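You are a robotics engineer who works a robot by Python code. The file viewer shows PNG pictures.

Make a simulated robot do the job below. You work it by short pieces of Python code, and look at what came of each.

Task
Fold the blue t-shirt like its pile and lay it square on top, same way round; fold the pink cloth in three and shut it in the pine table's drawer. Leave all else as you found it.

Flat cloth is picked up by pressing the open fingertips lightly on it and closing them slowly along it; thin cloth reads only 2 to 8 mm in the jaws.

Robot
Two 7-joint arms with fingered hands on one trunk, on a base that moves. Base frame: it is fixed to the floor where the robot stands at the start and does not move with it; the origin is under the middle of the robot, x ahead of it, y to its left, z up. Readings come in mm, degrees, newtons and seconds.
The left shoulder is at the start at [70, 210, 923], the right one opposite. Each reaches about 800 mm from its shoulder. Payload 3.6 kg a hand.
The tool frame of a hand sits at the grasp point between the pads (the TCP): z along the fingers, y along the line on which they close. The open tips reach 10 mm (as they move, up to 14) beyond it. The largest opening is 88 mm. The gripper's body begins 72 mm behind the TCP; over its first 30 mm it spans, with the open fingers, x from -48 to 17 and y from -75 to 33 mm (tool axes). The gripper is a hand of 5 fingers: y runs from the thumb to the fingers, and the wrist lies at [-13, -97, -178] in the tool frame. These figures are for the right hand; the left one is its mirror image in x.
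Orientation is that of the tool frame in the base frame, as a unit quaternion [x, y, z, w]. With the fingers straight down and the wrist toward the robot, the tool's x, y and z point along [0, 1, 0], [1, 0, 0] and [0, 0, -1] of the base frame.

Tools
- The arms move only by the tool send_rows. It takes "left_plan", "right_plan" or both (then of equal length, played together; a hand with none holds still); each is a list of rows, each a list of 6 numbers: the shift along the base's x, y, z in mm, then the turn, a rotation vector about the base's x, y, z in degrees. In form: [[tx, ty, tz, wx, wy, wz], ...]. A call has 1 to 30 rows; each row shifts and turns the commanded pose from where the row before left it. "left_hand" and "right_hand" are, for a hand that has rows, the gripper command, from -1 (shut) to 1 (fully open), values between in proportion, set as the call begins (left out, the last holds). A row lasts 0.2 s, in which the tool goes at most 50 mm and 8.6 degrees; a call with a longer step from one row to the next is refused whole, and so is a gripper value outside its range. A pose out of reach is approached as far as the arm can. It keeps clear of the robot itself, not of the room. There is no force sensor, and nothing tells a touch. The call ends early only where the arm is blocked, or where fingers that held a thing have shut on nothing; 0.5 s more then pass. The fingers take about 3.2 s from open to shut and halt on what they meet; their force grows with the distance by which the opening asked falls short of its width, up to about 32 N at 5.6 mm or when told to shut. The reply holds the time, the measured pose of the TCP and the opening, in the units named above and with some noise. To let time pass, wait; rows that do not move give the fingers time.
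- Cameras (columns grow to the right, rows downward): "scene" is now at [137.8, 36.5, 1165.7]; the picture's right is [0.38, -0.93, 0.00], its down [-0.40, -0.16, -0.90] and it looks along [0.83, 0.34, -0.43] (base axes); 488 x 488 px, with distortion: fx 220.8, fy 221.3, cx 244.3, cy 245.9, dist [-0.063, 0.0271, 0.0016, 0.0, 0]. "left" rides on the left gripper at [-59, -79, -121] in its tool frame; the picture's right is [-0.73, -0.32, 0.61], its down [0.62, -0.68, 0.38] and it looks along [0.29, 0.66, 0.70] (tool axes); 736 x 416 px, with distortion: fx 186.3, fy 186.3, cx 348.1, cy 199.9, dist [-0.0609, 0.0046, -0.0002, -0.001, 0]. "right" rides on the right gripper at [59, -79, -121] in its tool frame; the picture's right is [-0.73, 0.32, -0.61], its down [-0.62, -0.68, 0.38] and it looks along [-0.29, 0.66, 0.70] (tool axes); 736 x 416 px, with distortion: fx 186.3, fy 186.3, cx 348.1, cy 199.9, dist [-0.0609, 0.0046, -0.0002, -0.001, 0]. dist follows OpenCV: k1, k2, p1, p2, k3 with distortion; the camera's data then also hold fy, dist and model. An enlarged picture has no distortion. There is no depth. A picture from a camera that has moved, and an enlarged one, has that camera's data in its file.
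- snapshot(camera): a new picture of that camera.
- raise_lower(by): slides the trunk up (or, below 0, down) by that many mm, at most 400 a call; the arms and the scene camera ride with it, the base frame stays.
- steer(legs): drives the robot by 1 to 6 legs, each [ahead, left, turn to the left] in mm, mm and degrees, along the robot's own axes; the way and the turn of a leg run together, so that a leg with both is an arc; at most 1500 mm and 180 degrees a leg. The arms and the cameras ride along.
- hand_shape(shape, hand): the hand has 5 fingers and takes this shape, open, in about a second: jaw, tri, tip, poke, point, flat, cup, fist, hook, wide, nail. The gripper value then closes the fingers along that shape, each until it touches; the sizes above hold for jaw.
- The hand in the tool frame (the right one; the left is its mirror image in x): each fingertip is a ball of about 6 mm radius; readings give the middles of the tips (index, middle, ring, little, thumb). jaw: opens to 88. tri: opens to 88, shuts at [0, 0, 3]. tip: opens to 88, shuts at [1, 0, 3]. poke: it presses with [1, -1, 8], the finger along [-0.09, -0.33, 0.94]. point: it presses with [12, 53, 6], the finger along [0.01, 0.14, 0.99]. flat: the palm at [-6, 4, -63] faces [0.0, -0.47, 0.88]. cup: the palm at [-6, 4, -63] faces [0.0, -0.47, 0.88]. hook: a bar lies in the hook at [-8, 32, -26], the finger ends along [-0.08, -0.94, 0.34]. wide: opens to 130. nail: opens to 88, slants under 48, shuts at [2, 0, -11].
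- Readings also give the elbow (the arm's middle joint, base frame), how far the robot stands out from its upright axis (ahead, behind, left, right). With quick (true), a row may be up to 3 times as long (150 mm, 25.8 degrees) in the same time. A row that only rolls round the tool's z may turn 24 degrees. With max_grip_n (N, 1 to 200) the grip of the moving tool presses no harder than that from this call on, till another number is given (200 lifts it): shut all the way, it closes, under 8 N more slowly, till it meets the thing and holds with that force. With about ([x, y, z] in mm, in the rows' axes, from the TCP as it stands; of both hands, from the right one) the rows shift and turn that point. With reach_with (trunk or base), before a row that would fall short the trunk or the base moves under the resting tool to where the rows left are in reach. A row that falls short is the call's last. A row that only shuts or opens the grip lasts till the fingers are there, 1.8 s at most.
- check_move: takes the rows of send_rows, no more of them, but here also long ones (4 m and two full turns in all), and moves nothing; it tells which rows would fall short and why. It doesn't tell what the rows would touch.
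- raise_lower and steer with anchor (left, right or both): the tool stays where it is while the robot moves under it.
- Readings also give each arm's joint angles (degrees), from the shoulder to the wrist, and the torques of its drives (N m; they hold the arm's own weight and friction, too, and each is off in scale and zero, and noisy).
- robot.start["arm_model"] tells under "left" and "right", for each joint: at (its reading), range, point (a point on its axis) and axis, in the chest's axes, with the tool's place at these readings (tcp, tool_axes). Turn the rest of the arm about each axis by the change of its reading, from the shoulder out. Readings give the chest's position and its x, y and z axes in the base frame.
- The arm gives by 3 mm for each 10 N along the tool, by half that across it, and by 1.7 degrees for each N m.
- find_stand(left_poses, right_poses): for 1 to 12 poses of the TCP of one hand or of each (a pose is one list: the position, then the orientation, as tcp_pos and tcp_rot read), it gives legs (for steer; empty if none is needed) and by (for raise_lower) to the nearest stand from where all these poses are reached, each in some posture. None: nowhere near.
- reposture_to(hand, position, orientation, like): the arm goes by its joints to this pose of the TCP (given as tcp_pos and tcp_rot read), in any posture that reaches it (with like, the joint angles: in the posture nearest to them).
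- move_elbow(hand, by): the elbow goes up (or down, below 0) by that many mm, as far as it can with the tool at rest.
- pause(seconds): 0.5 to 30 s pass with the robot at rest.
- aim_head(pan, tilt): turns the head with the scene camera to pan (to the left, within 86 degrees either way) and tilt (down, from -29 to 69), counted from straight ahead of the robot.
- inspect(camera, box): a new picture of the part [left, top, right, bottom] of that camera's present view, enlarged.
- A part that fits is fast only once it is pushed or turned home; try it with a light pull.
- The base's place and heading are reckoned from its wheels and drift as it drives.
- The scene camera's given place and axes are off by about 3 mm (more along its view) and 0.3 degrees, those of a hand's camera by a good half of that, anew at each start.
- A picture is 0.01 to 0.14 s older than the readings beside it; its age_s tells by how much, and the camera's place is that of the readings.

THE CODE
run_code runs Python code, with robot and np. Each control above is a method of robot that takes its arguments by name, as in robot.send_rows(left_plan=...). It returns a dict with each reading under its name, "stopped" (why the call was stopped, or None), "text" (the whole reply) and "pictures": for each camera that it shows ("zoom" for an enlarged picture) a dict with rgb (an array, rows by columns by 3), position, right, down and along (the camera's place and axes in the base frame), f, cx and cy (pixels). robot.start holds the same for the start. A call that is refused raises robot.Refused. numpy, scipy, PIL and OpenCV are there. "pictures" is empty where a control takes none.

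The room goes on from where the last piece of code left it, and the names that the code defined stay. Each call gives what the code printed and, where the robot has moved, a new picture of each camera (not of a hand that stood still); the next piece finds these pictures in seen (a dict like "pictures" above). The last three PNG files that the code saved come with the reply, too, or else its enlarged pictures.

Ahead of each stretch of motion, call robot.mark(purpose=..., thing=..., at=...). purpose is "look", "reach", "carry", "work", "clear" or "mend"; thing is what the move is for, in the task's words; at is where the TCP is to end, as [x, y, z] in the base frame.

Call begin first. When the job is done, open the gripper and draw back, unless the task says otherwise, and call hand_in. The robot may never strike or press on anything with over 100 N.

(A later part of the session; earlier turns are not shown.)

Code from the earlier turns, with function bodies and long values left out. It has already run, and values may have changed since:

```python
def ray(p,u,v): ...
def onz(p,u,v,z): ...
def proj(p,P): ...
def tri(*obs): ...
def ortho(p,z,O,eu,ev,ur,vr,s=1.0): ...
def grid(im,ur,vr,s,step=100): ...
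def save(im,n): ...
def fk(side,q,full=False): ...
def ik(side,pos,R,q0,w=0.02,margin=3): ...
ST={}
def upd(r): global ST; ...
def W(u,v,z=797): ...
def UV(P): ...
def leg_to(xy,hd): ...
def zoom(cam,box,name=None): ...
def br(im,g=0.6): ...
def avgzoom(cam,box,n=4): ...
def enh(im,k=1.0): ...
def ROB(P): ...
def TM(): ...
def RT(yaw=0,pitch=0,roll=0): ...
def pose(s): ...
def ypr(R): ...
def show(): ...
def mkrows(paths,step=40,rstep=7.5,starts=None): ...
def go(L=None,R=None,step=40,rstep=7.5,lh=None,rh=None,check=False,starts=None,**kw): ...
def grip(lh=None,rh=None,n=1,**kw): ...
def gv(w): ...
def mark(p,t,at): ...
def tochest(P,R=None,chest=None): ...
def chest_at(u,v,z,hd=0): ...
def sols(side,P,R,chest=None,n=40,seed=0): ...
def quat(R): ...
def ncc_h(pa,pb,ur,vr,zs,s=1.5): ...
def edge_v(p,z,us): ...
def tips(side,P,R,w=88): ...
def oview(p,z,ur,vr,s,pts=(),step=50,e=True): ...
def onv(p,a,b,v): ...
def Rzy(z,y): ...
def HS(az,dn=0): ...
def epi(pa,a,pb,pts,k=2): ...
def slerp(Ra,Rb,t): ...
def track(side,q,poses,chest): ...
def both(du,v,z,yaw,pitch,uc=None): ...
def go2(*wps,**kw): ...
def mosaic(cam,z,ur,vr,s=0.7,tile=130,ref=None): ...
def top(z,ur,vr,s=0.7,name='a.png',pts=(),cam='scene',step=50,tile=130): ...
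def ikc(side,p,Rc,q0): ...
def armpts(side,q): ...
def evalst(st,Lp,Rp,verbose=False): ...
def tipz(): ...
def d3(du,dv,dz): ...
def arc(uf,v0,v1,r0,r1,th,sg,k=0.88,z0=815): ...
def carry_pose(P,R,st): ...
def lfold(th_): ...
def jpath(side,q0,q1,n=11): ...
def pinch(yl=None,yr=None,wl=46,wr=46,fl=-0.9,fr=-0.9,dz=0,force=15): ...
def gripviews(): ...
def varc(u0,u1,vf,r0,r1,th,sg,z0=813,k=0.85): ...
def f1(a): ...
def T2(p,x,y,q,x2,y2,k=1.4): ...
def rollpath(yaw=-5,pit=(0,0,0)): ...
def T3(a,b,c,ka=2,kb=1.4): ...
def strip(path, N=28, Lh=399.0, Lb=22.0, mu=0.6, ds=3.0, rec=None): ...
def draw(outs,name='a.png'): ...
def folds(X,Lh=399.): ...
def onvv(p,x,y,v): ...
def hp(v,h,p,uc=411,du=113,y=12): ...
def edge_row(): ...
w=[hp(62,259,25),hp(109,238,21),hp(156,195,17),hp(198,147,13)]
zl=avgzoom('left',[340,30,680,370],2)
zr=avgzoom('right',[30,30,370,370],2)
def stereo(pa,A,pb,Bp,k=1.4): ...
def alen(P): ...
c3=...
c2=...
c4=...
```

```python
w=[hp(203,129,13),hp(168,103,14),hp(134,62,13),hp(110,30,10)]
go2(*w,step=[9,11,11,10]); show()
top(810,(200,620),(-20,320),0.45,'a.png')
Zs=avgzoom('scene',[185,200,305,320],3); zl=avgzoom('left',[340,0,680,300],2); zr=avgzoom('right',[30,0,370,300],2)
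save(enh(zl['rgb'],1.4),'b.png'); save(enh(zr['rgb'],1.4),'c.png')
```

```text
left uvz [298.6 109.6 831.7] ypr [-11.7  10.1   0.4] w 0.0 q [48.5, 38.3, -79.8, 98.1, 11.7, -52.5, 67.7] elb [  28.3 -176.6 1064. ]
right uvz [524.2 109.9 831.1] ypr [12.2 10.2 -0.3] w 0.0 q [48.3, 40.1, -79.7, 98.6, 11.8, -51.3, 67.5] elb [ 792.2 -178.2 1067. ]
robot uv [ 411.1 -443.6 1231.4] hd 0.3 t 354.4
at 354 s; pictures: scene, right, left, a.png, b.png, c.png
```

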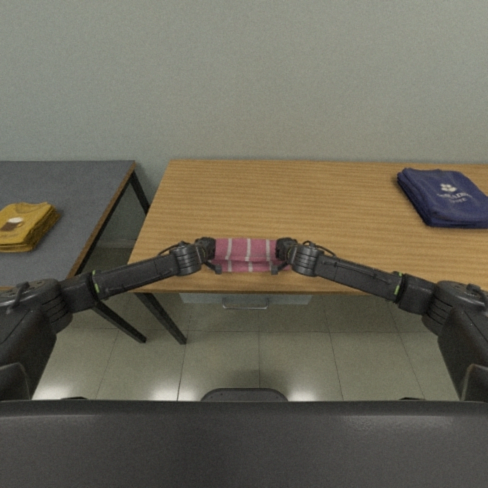

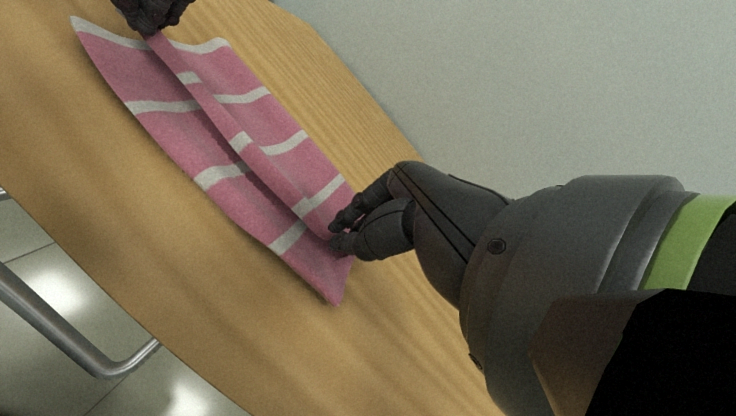

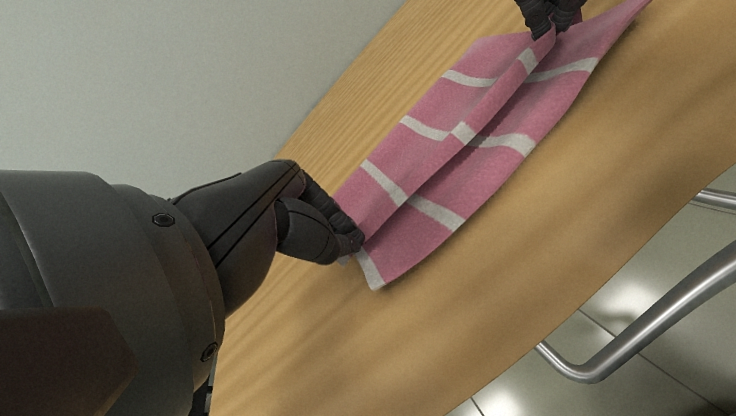

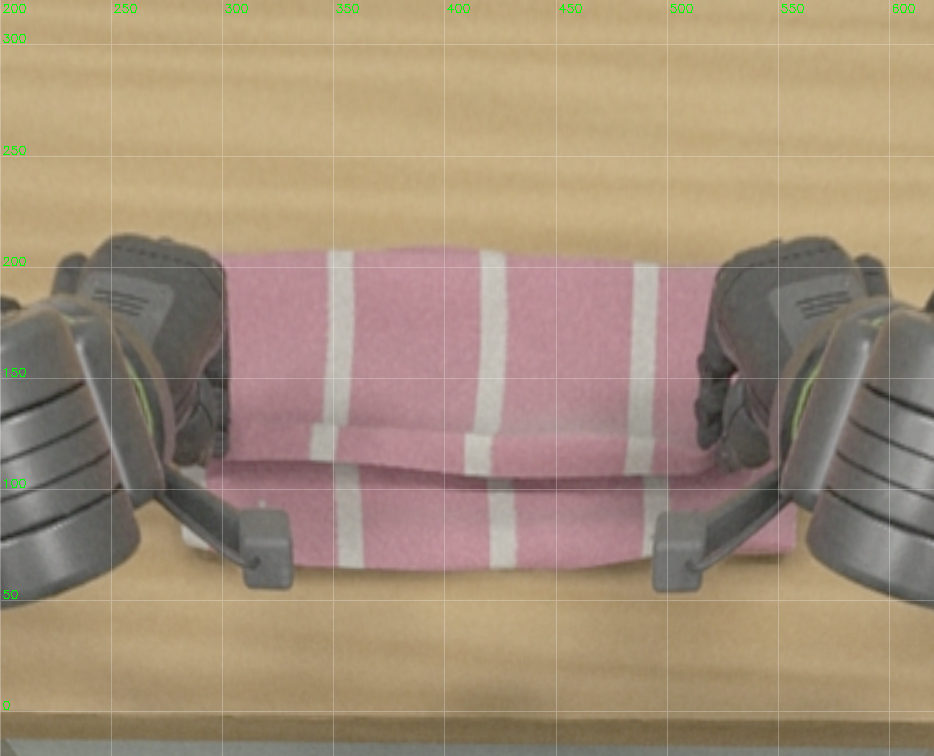

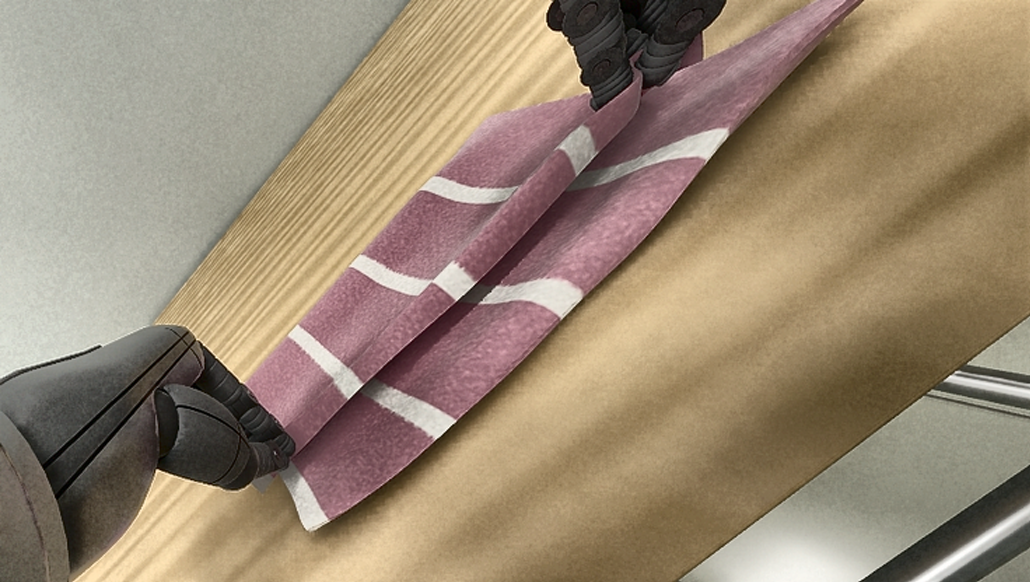

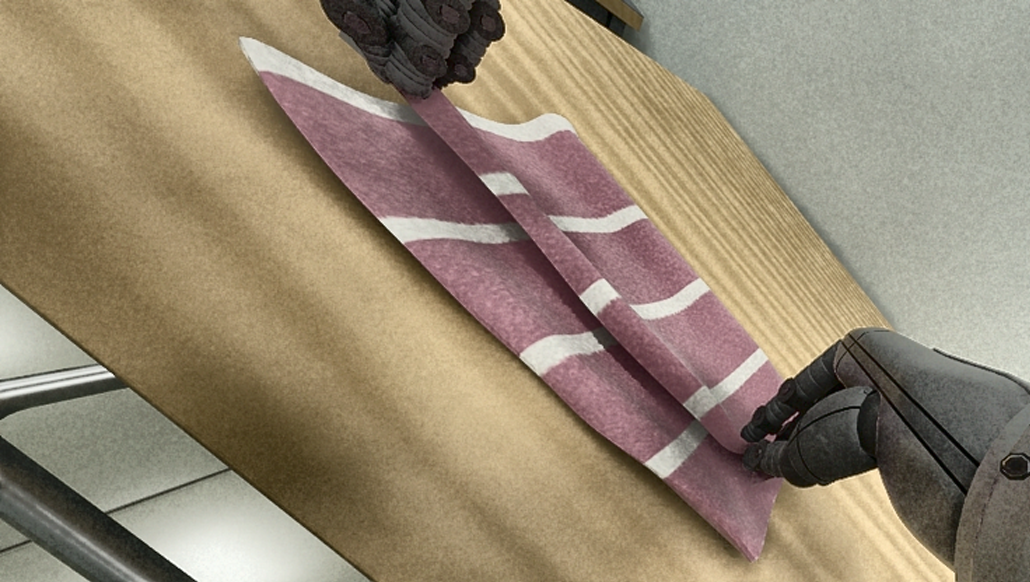

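```python
w=[hp(93,28,9),hp(91,20,8)]
go2(*w,step=[6,4]); show()
top(810,(200,620),(-20,320),0.45,'a.png')
Zs=avgzoom('scene',[185,200,305,320],3); zl=avgzoom('left',[340,0,680,300],2); zr=avgzoom('right',[30,0,370,300],2)
save(enh(zl['rgb'],1.4),'b.png'); save(enh(zr['rgb'],1.4),'c.png')
```

```text
left uvz [298.2  91.6 820.5] ypr [-12.1   8.   -0.2] w 0.0 q [47.0, 39.2, -80.0, 99.6, 12.3, -53.0, 67.5] elb [  25.  -182.8 1061. ]
right uvz [524.1  90.8 821.5] ypr [11.8  7.9  0.2] w 0.0 q [46.8, 40.8, -79.8, 100.6, 12.6, -52.9, 67.7] elb [ 796.4 -184.1 1064. ]
robot uv [ 411.1 -443.6 1231.5] hd 0.3 t 356.0
at 356 s; pictures: scene, right, left, a.png, b.png, c.png
```

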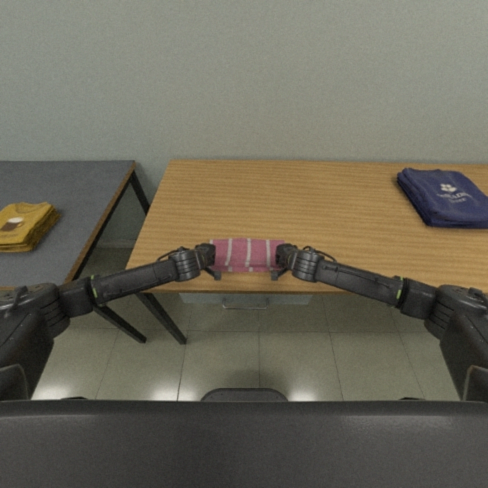

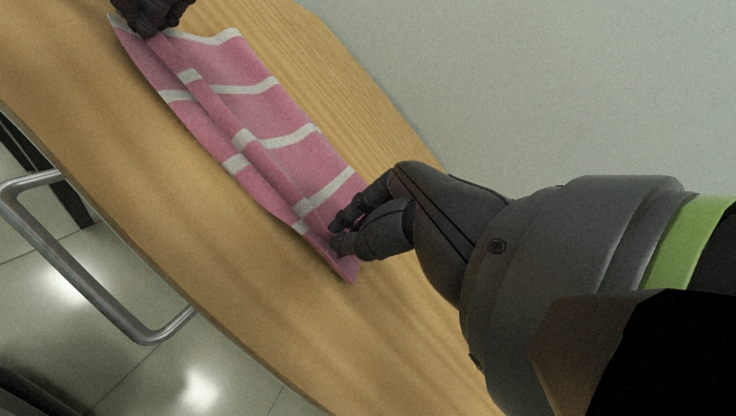

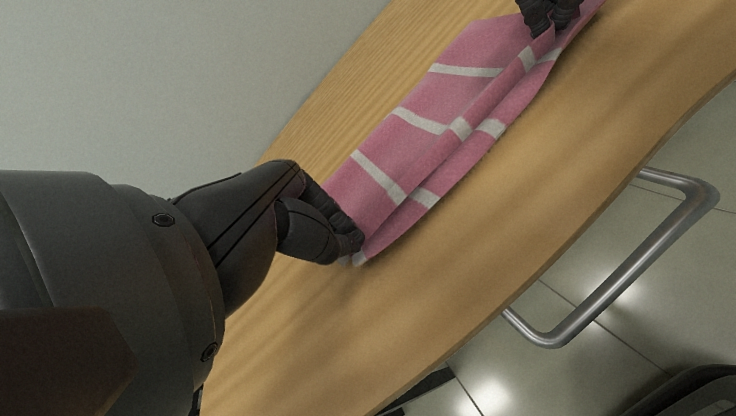

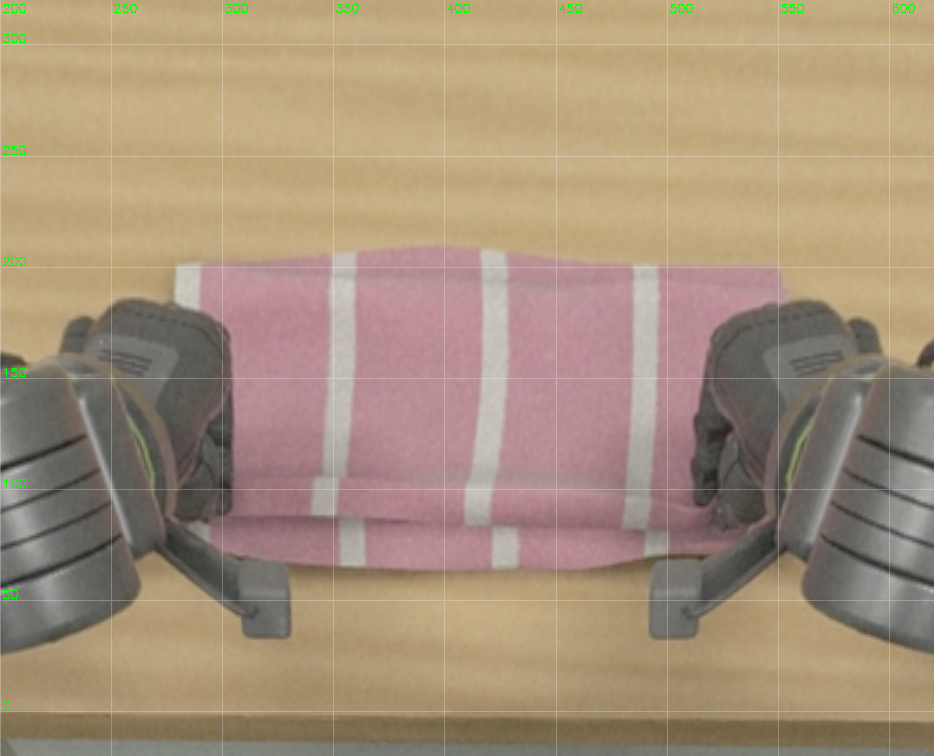

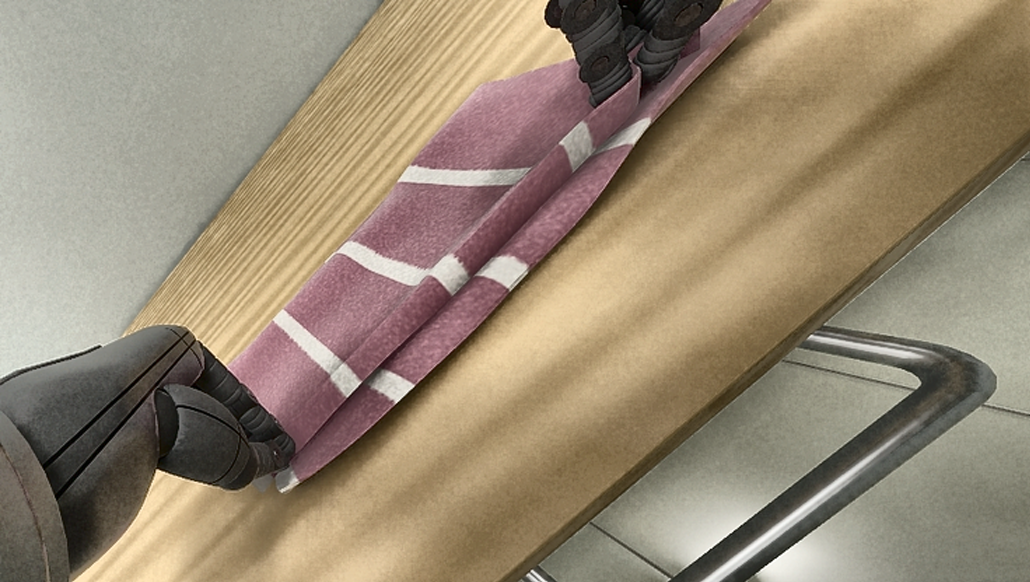

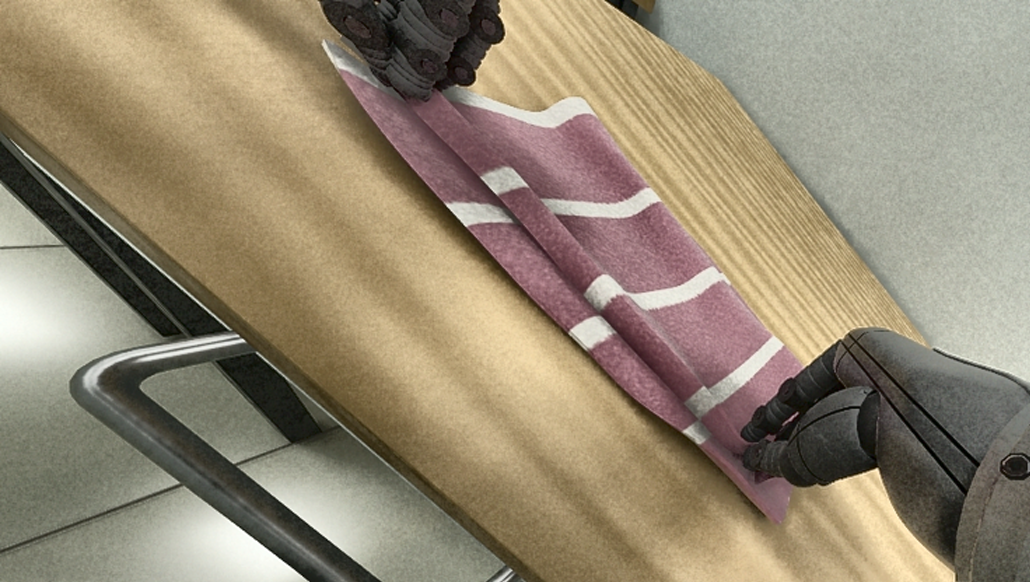

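```python
mark('clear','pink cloth',W(545,70,900))
w=[hp(82,25,6),hp(76,50,6),hp(60,100,8,411,135,14)]
r=go2(*w,check=True)
if 'short' not in r['text']:
    go2(*w,step=[1.7,9,20],lh=gv(36),rh=gv(36)); show()
    top(808,(200,620),(-20,320),0.45,'a.png')
    Zs=avgzoom('scene',[185,200,305,320],3); zl=avgzoom('left',[340,40,600,260],2); zr=avgzoom('right',[110,40,370,260],2)
    save(enh(zl['rgb'],1.4),'b.png'); save(enh(zr['rgb'],1.4),'c.png')
```

```text
4 rows: every row is in reach
left fingertips at the last pose, as now bent (base frame): [[778.0, 455.0, 900.0], [786.0, 469.0, 897.0], [777.0, 482.0, 901.0], [776.0, 494.0, 911.0], [776.0, 461.0, 899.0]]
right fingertips at the last pose, as now bent (base frame): [[874.0, 212.0, 898.0], [882.0, 197.0, 897.0], [888.0, 185.0, 901.0], [896.0, 175.0, 911.0], [870.0, 201.0, 897.0]]
left uvz [275.9  59.3 901.3] ypr [-13.9   8.1  -0.3] w 36.4 q [52.2, 50.1, -78.1, 117.8, 20.9, -60.5, 64.7] elb [ -20.2 -198.  1102. ]
right uvz [545.4  59.8 900.8] ypr [14.   8.2  0.2] w 34.7 q [51.9, 51.6, -77.9, 118.2, 20.8, -59.7, 64.7] elb [ 839.8 -199.2 1105. ]
robot uv [ 411.1 -443.6 1231.1] hd 0.3 t 359.1
at 359 s; pictures: scene, right, left, a.png, b.png, c.png
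```

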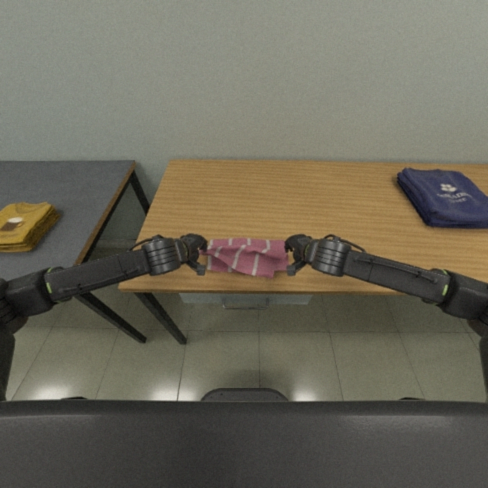

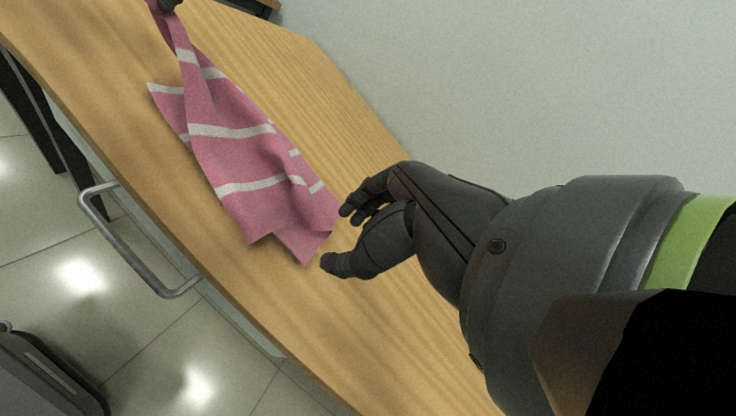

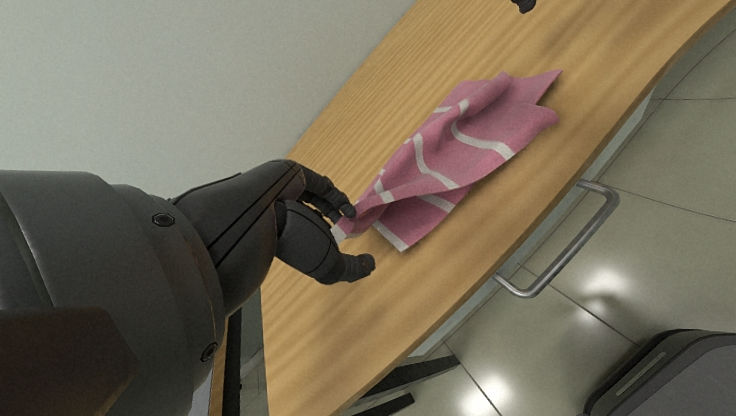

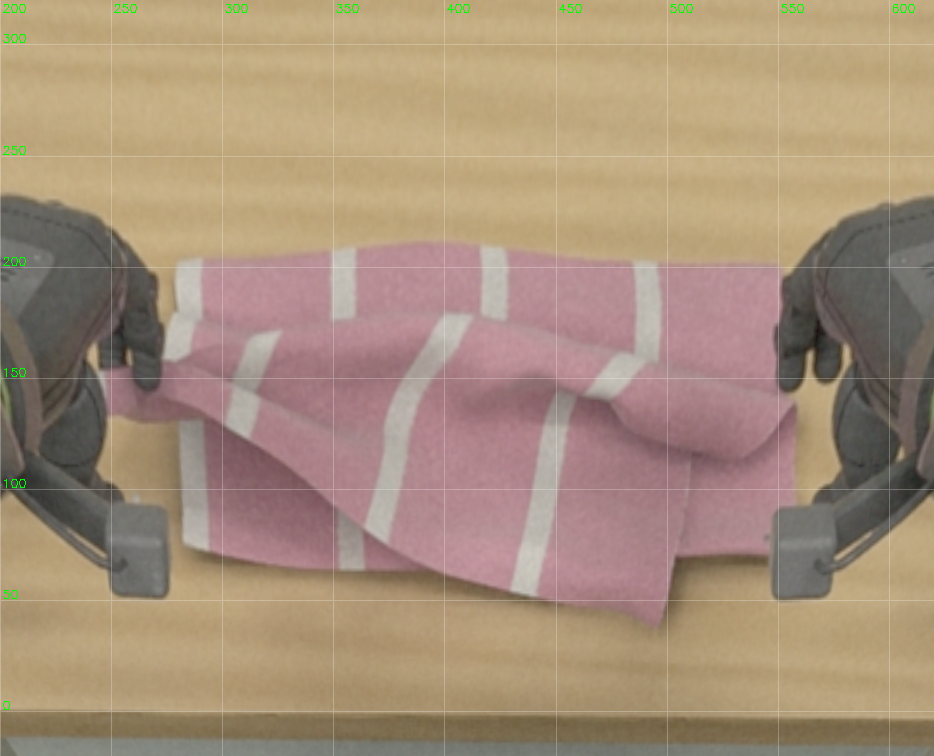

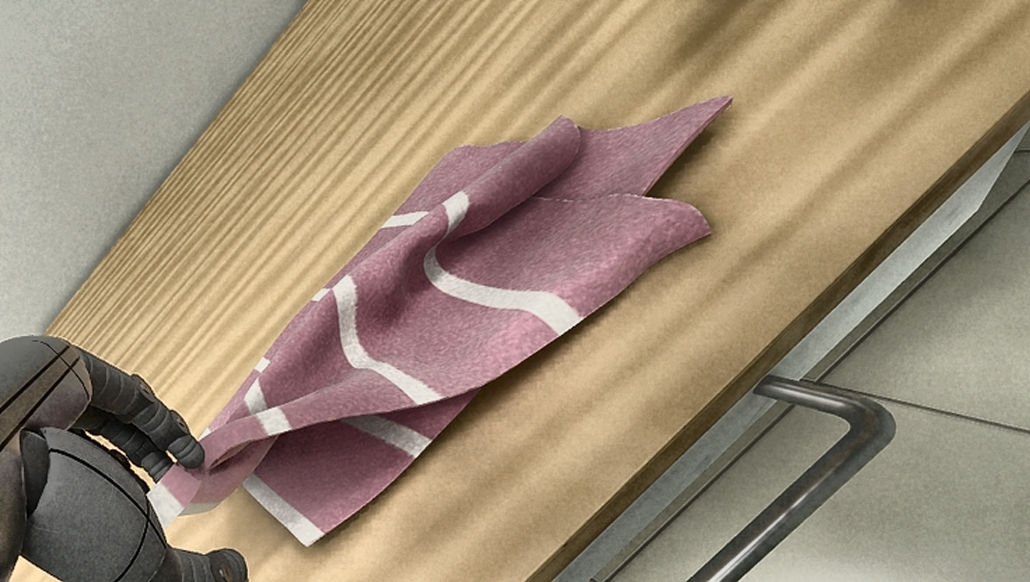

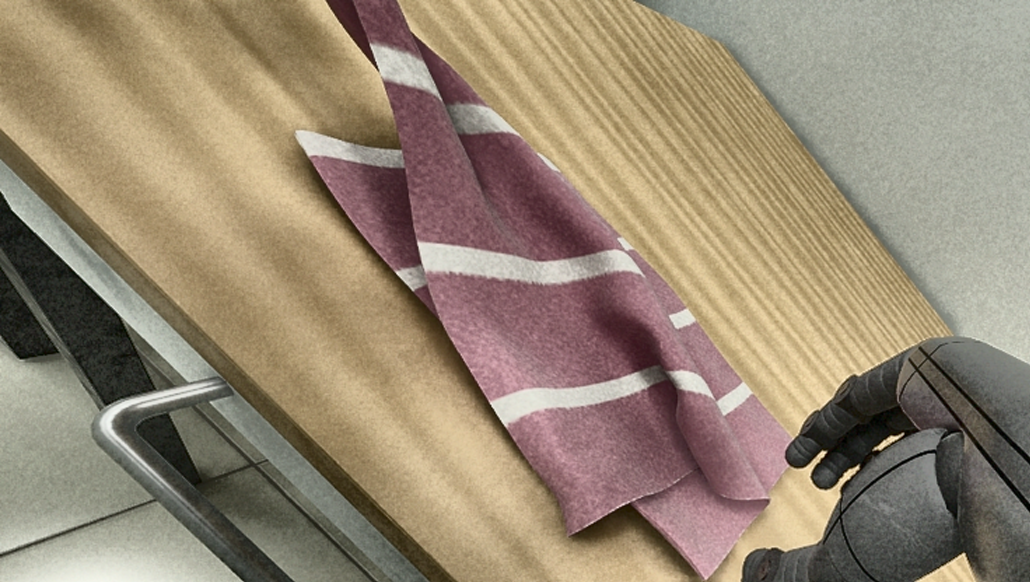

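```python
z1=avgzoom('left',[310,180,400,260],2); z2=avgzoom('right',[120,0,220,60],2)
save(np.vstack([enh(z1['rgb'],1.4),enh(z2['rgb'],1.4)]),'a.png')
z3=avgzoom('scene',[180,225,225,270],6); save(enh(z3['rgb'],1.8),'b.png')
tipz(); print(ST['left_fingertips'])
```

```text
left [[287.3, 81.3, 902.6], [274.0, 85.1, 902.2], [258.7, 88.7, 904.4], [246.5, 91.5, 914.7], [269.6, 35.2, 896.1]]
right [[534.5, 82.2, 900.2], [548.0, 84.8, 900.7], [562.1, 88.2, 904.2], [574.6, 92.0, 914.2], [550.8, 35.7, 894.5]]
[[-5.7, 24.0, 2.1], [8.1, 24.4, 2.5], [23.8, 24.6, 0.2], [36.3, 25.8, -10.1], [0.4, -25.4, 1.6]]
at 359 s; pictures: a.png, b.png
```

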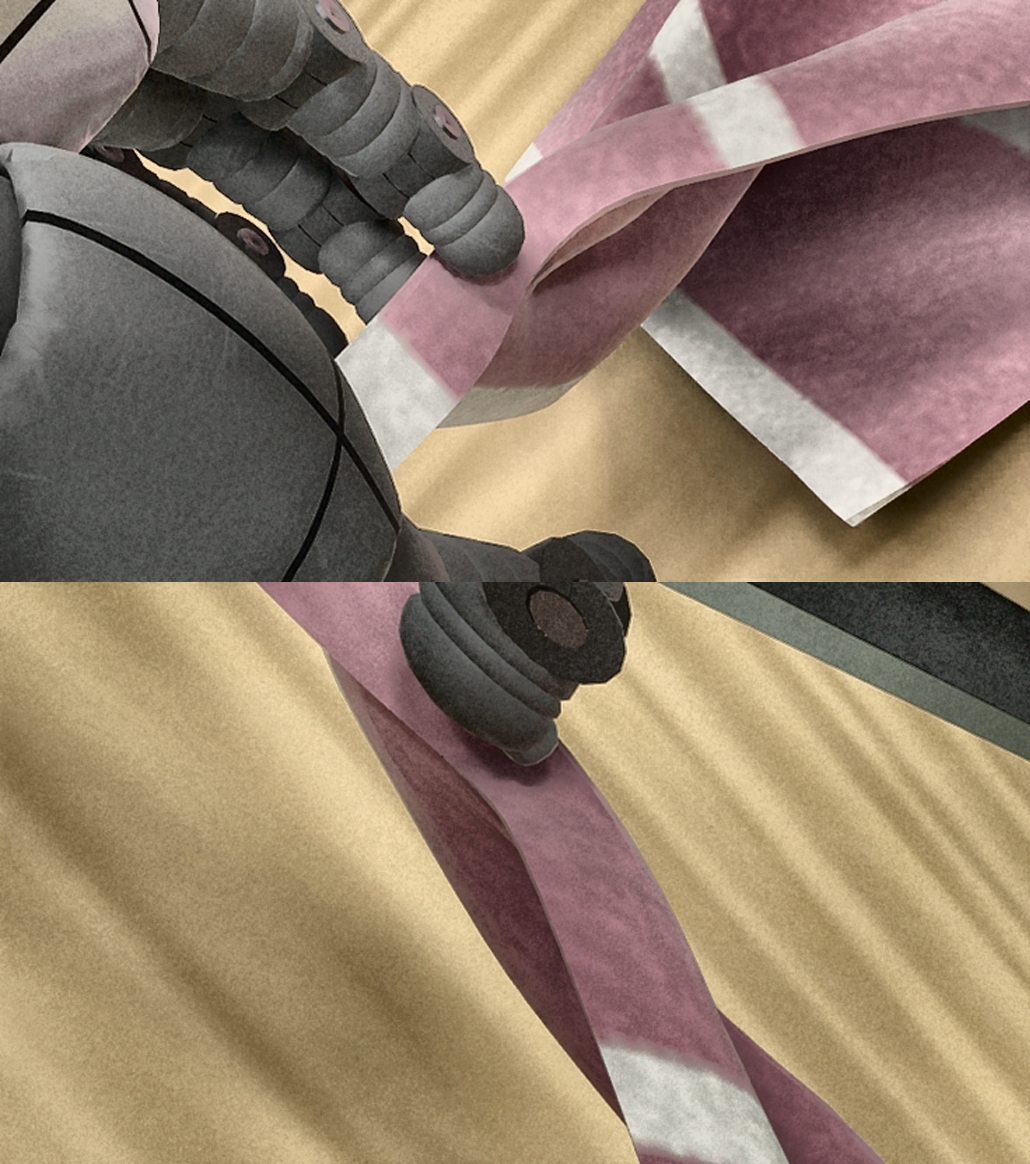

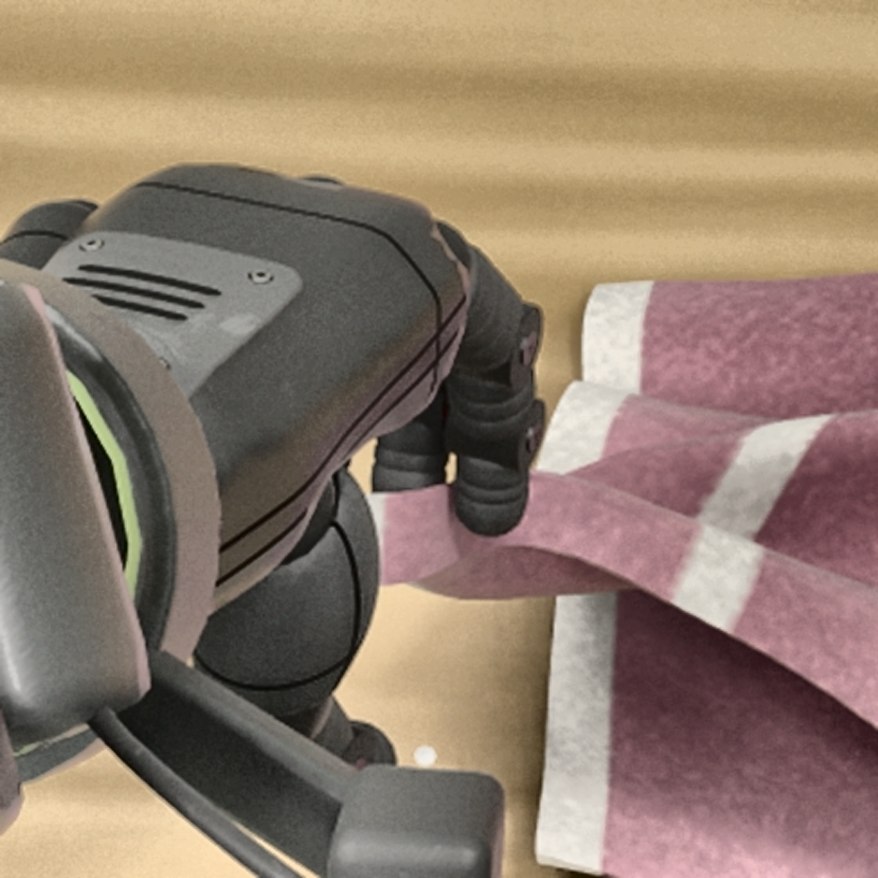

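```python
Zs=avgzoom('scene',[240,245,295,290],5); zl=avgzoom('left',[480,55,580,165],3); zr=avgzoom('right',[205,170,325,275],3)
save(enh(Zs['rgb'],2),'a.png'); save(enh(zl['rgb'],1.4),'b.png'); save(enh(zr['rgb'],1.4),'c.png')
```

```text
at 359 s; pictures: a.png, b.png, c.png
```

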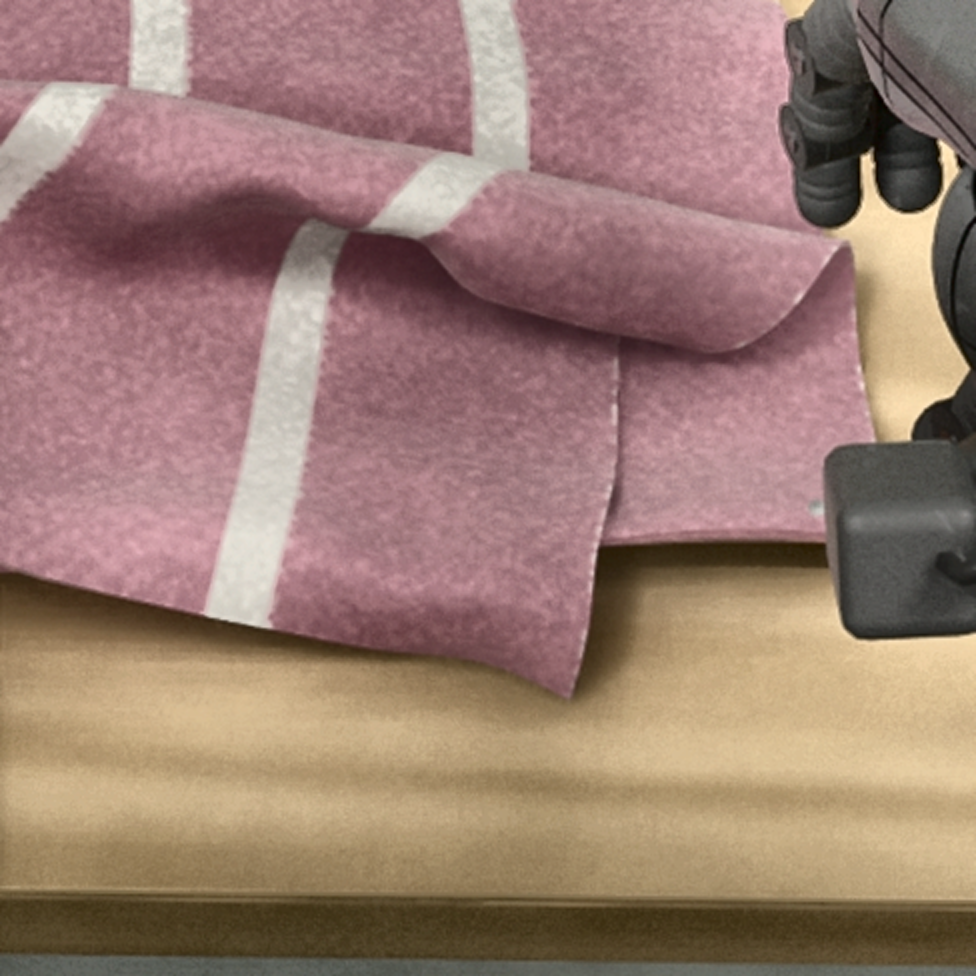

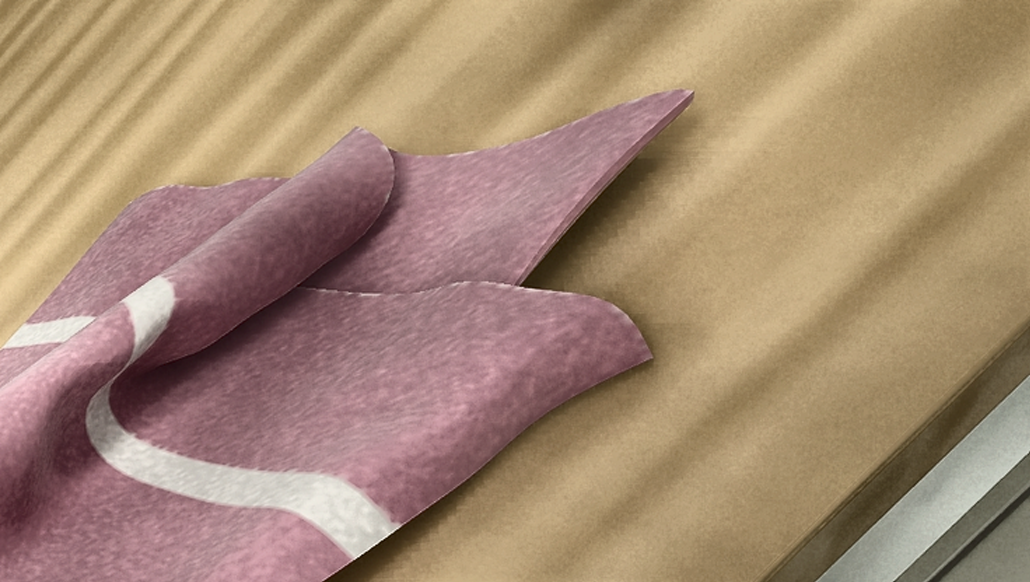

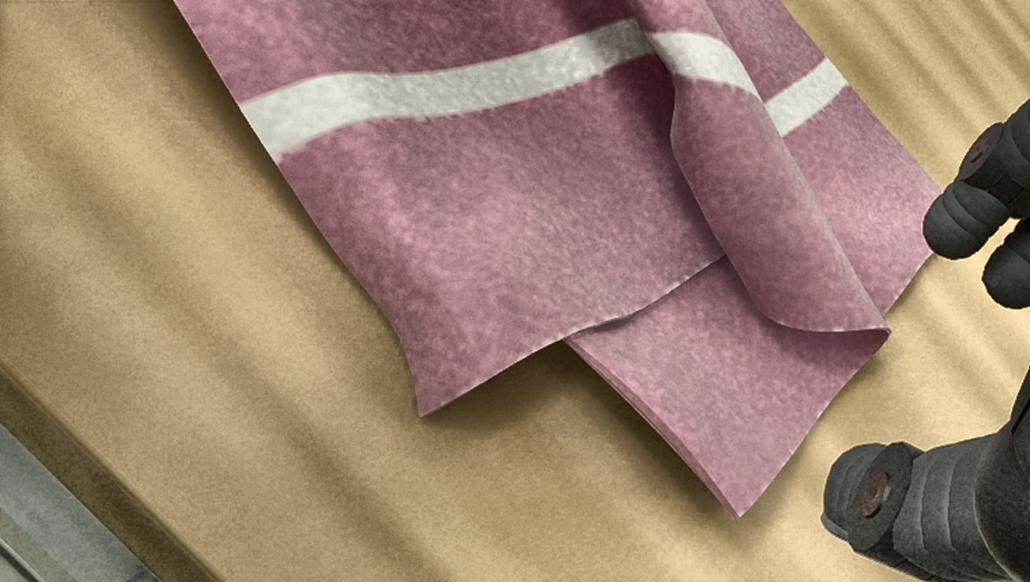

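```python
for nm,a,b,c in [('cornerC',(571,698),(653,357),(421,416)),('s4edgeR',(270,628),(402,524),(277,162)),('s4edgeL',(206,612),(357,558),(238,105)),('foldcorner',None,(694,91),(738,517)),('fold2R',(849,243),(357,127),(889,331))]:
    print(nm,*T3(a,b,c))
print(stereo(zl,[(640,335),(625,312),(595,297),(540,288),(480,282),(440,288),(380,294),(320,289)],zr,[(421,416),(470,390),(520,358),(570,336),(620,318),(670,288),(722,256)]).round(1))
print('edge',stereo(zl,[(630,366),(590,386),(550,408),(500,450),(450,490)],zr,[(421,416),(410,360),(385,315),(340,255),(300,195),(277,162)]).round(1))
print('fold1',stereo(zl,[(670,120),(620,172),(570,232),(530,280)],zr,[(738,517),(690,470),(640,415),(565,340)]).round(1))
print('A edge R', UV(onz(zl,140/1.4,197/1.4,802)), UV(onz(zl,165/1.4,186/1.4,802)))
```

```text
cornerC [497.   40.5 802.7] [0.7, 0.2, 0.5]
s4edgeR [442.   50.8 809.8] [0.6, 0.3, 0.3]
s4edgeL [430.   51.8 812.6] [0.1, 0.1, 0.1]
foldcorner [555.2  67.1 816.4] [0.4, 0.4]
fold2R [555.8 133.5 817.4] [1.5, 1.2, 0.7]
[[497.8  43.4 807.8   0.3]
 [499.3  46.9 812.3   0.6]
 [500.   52.1 815.4   0.2]
 [502.1  62.5 815.6   0.3]
 [505.5  75.5 813.7   0.3]
 [507.1  84.6 810.2   0.5]
 [508.8  99.1 806.3   0.1]
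 [510.9 115.4 805.6   0.2]]
edge [[493.7  42.4 803.5   0.1]
 [488.3  45.7 803.    0.2]
 [479.4  47.2 805.9   0.2]
 [468.6  49.4 804.3   0. ]
 [456.1  50.9 805.    0.2]]
fold1 [[557.   71.5 808.8   1.2]
 [560.7  81.  793.    1.7]
 [546.   81.9 789.3   0. ]
 [503.2  65.  816.6   1.1]]
A edge R [555.  207.2 802. ] [559.3 200.6 802. ]
at 359 s; pictures: none, as the robot has not moved
```

```python
RR=RT(-10,1.0)
R=[(W(490,52,850),RT(-4,3)),(W(474,50,828),RR)]
r=go(R=R+[(W(474,50,808.7),RR)],check=True)
if 'short' not in r['text']:
    mark('mend','pink cloth',W(474,50,809))
    go(R=R,step=[20,12],rh=gv(20)); show(); tipz()
    pts=tips('right',W(474,50,809),RR,20)
    top(806,(400,580),(0,130),0.2,'a.png',pts,cam='left',step=20,tile=220)
    z1=zoom('left',[490,30,620,150]); z2=zoom('right',[270,170,400,300]); save(np.vstack([enh(z1['rgb'],1.4),enh(z2['rgb'],1.4)]),'g.png')
```

```text
5 rows: every row is in reach
right fingertips at the last pose, as now bent (base frame): [[864.0, 278.0, 805.0], [867.0, 264.0, 806.0], [869.0, 250.0, 809.0], [873.0, 238.0, 819.0], [817.0, 264.0, 805.0]]
left uvz [275.6  59.1 901. ] ypr [-13.9   7.9  -0.3] w 36.4 q [52.2, 50.1, -78.1, 118.0, 20.9, -60.6, 64.7] elb [ -20.2 -198.  1102. ]
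right uvz [473.8  50.2 827.5] ypr [-10.3   0.8  -0.2] w 18.4 q [54.7, 29.0, -90.0, 102.9, 17.3, -81.1, 93.5] elb [ 740.  -140.6 1068. ]
robot uv [ 411.1 -443.6 1231. ] hd 0.3 t 361.3
left [[286.9, 81.1, 902.3], [273.6, 84.9, 901.9], [258.3, 88.6, 904.1], [246.1, 91.3, 914.4], [269.2, 35.0, 895.9]]
right [[472.0, 66.9, 824.4], [485.7, 64.8, 825.1], [499.1, 62.1, 827.5], [512.8, 61.4, 837.7], [471.0, 34.7, 823.8]]
at 361 s; pictures: scene, right, a.png, g.png
```

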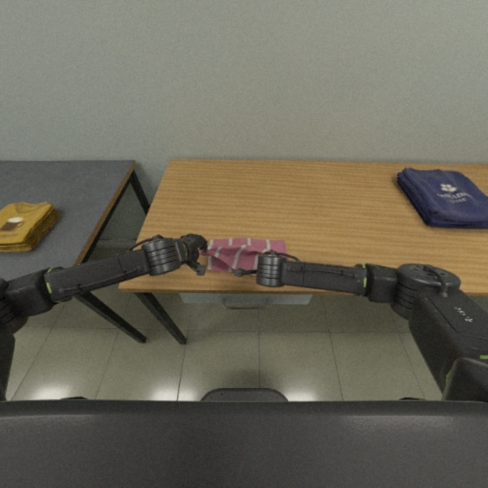

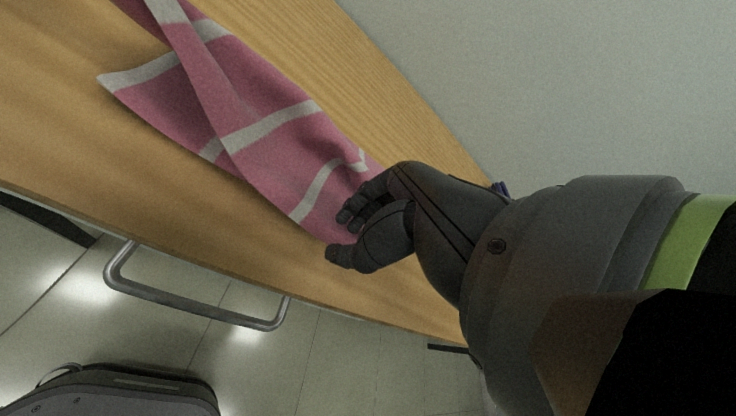

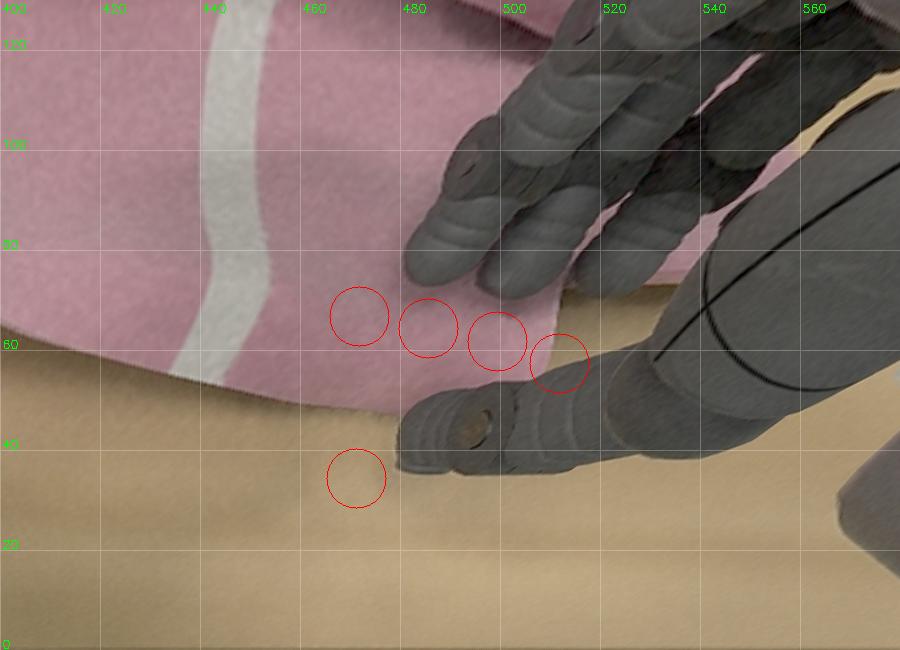

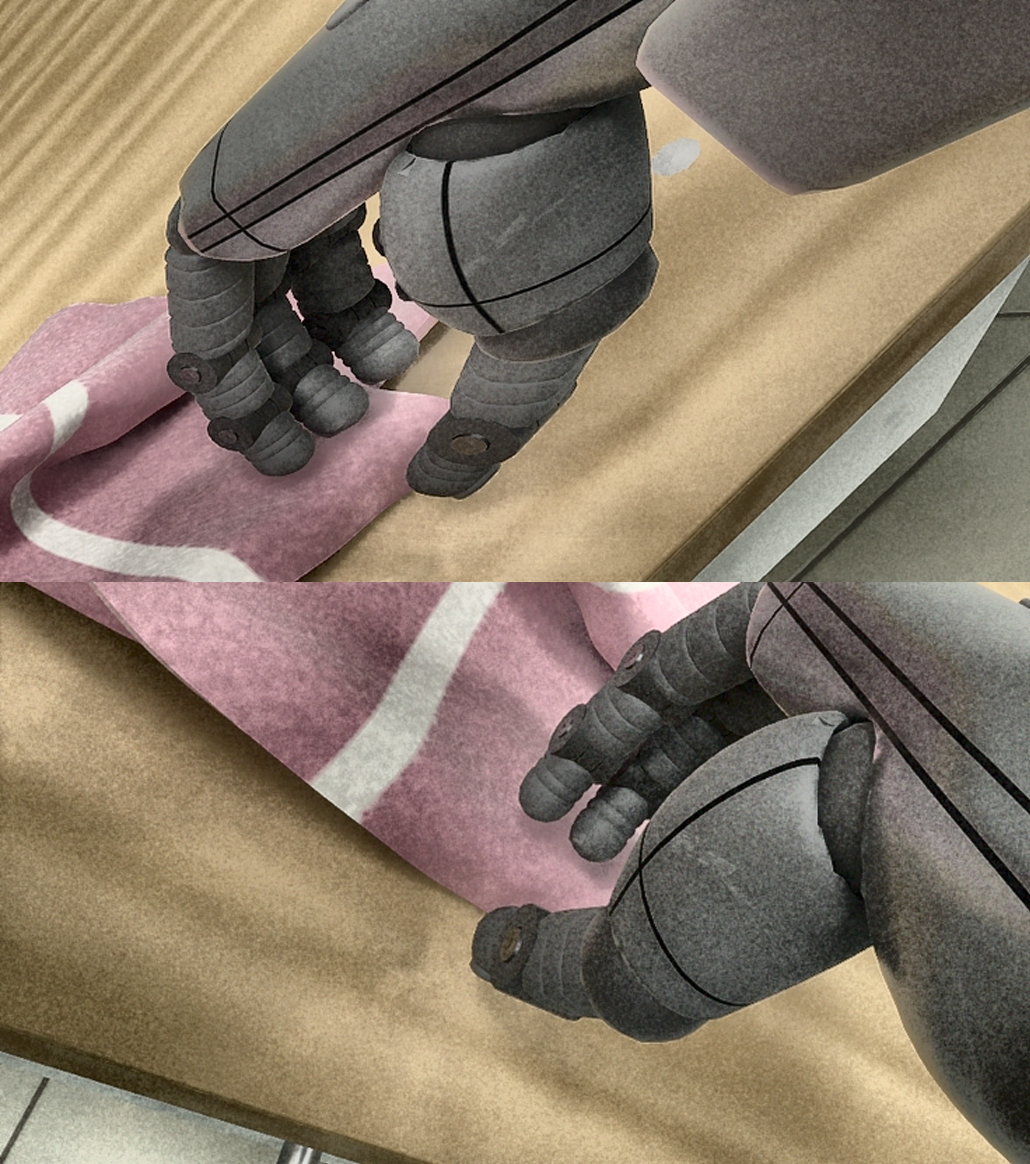

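```python
go(R=[(W(474,50,809),RT(-10,3.5))],step=6); show(); tipz()
z1=zoom('left',[490,60,600,150]); z2=zoom('right',[270,170,400,300]); save(np.vstack([enh(z1['rgb'],1.4),enh(z2['rgb'],1.4)]),'g.png')
```

```text
left uvz [275.6  58.9 901.3] ypr [-13.9   7.9  -0.3] w 36.4 q [52.2, 50.1, -78.1, 117.9, 20.9, -60.6, 64.7] elb [ -20.2 -198.  1102. ]
right uvz [473.5  50.1 811.4] ypr [-10.    3.4   0.2] w 18.4 q [52.7, 28.6, -91.3, 101.2, 12.2, -79.2, 95.4] elb [ 737.9 -146.2 1059. ]
robot uv [ 411.1 -443.6 1231.1] hd 0.3 t 362.4
left [[286.9, 80.9, 902.6], [273.6, 84.7, 902.2], [258.3, 88.3, 904.4], [246.1, 91.1, 914.7], [269.2, 34.8, 896.2]]
right [[471.7, 67.0, 809.1], [485.4, 64.9, 809.7], [498.8, 62.2, 812.0], [512.5, 61.2, 822.2], [470.8, 34.8, 807.0]]
at 362 s; pictures: scene, right, g.png
```

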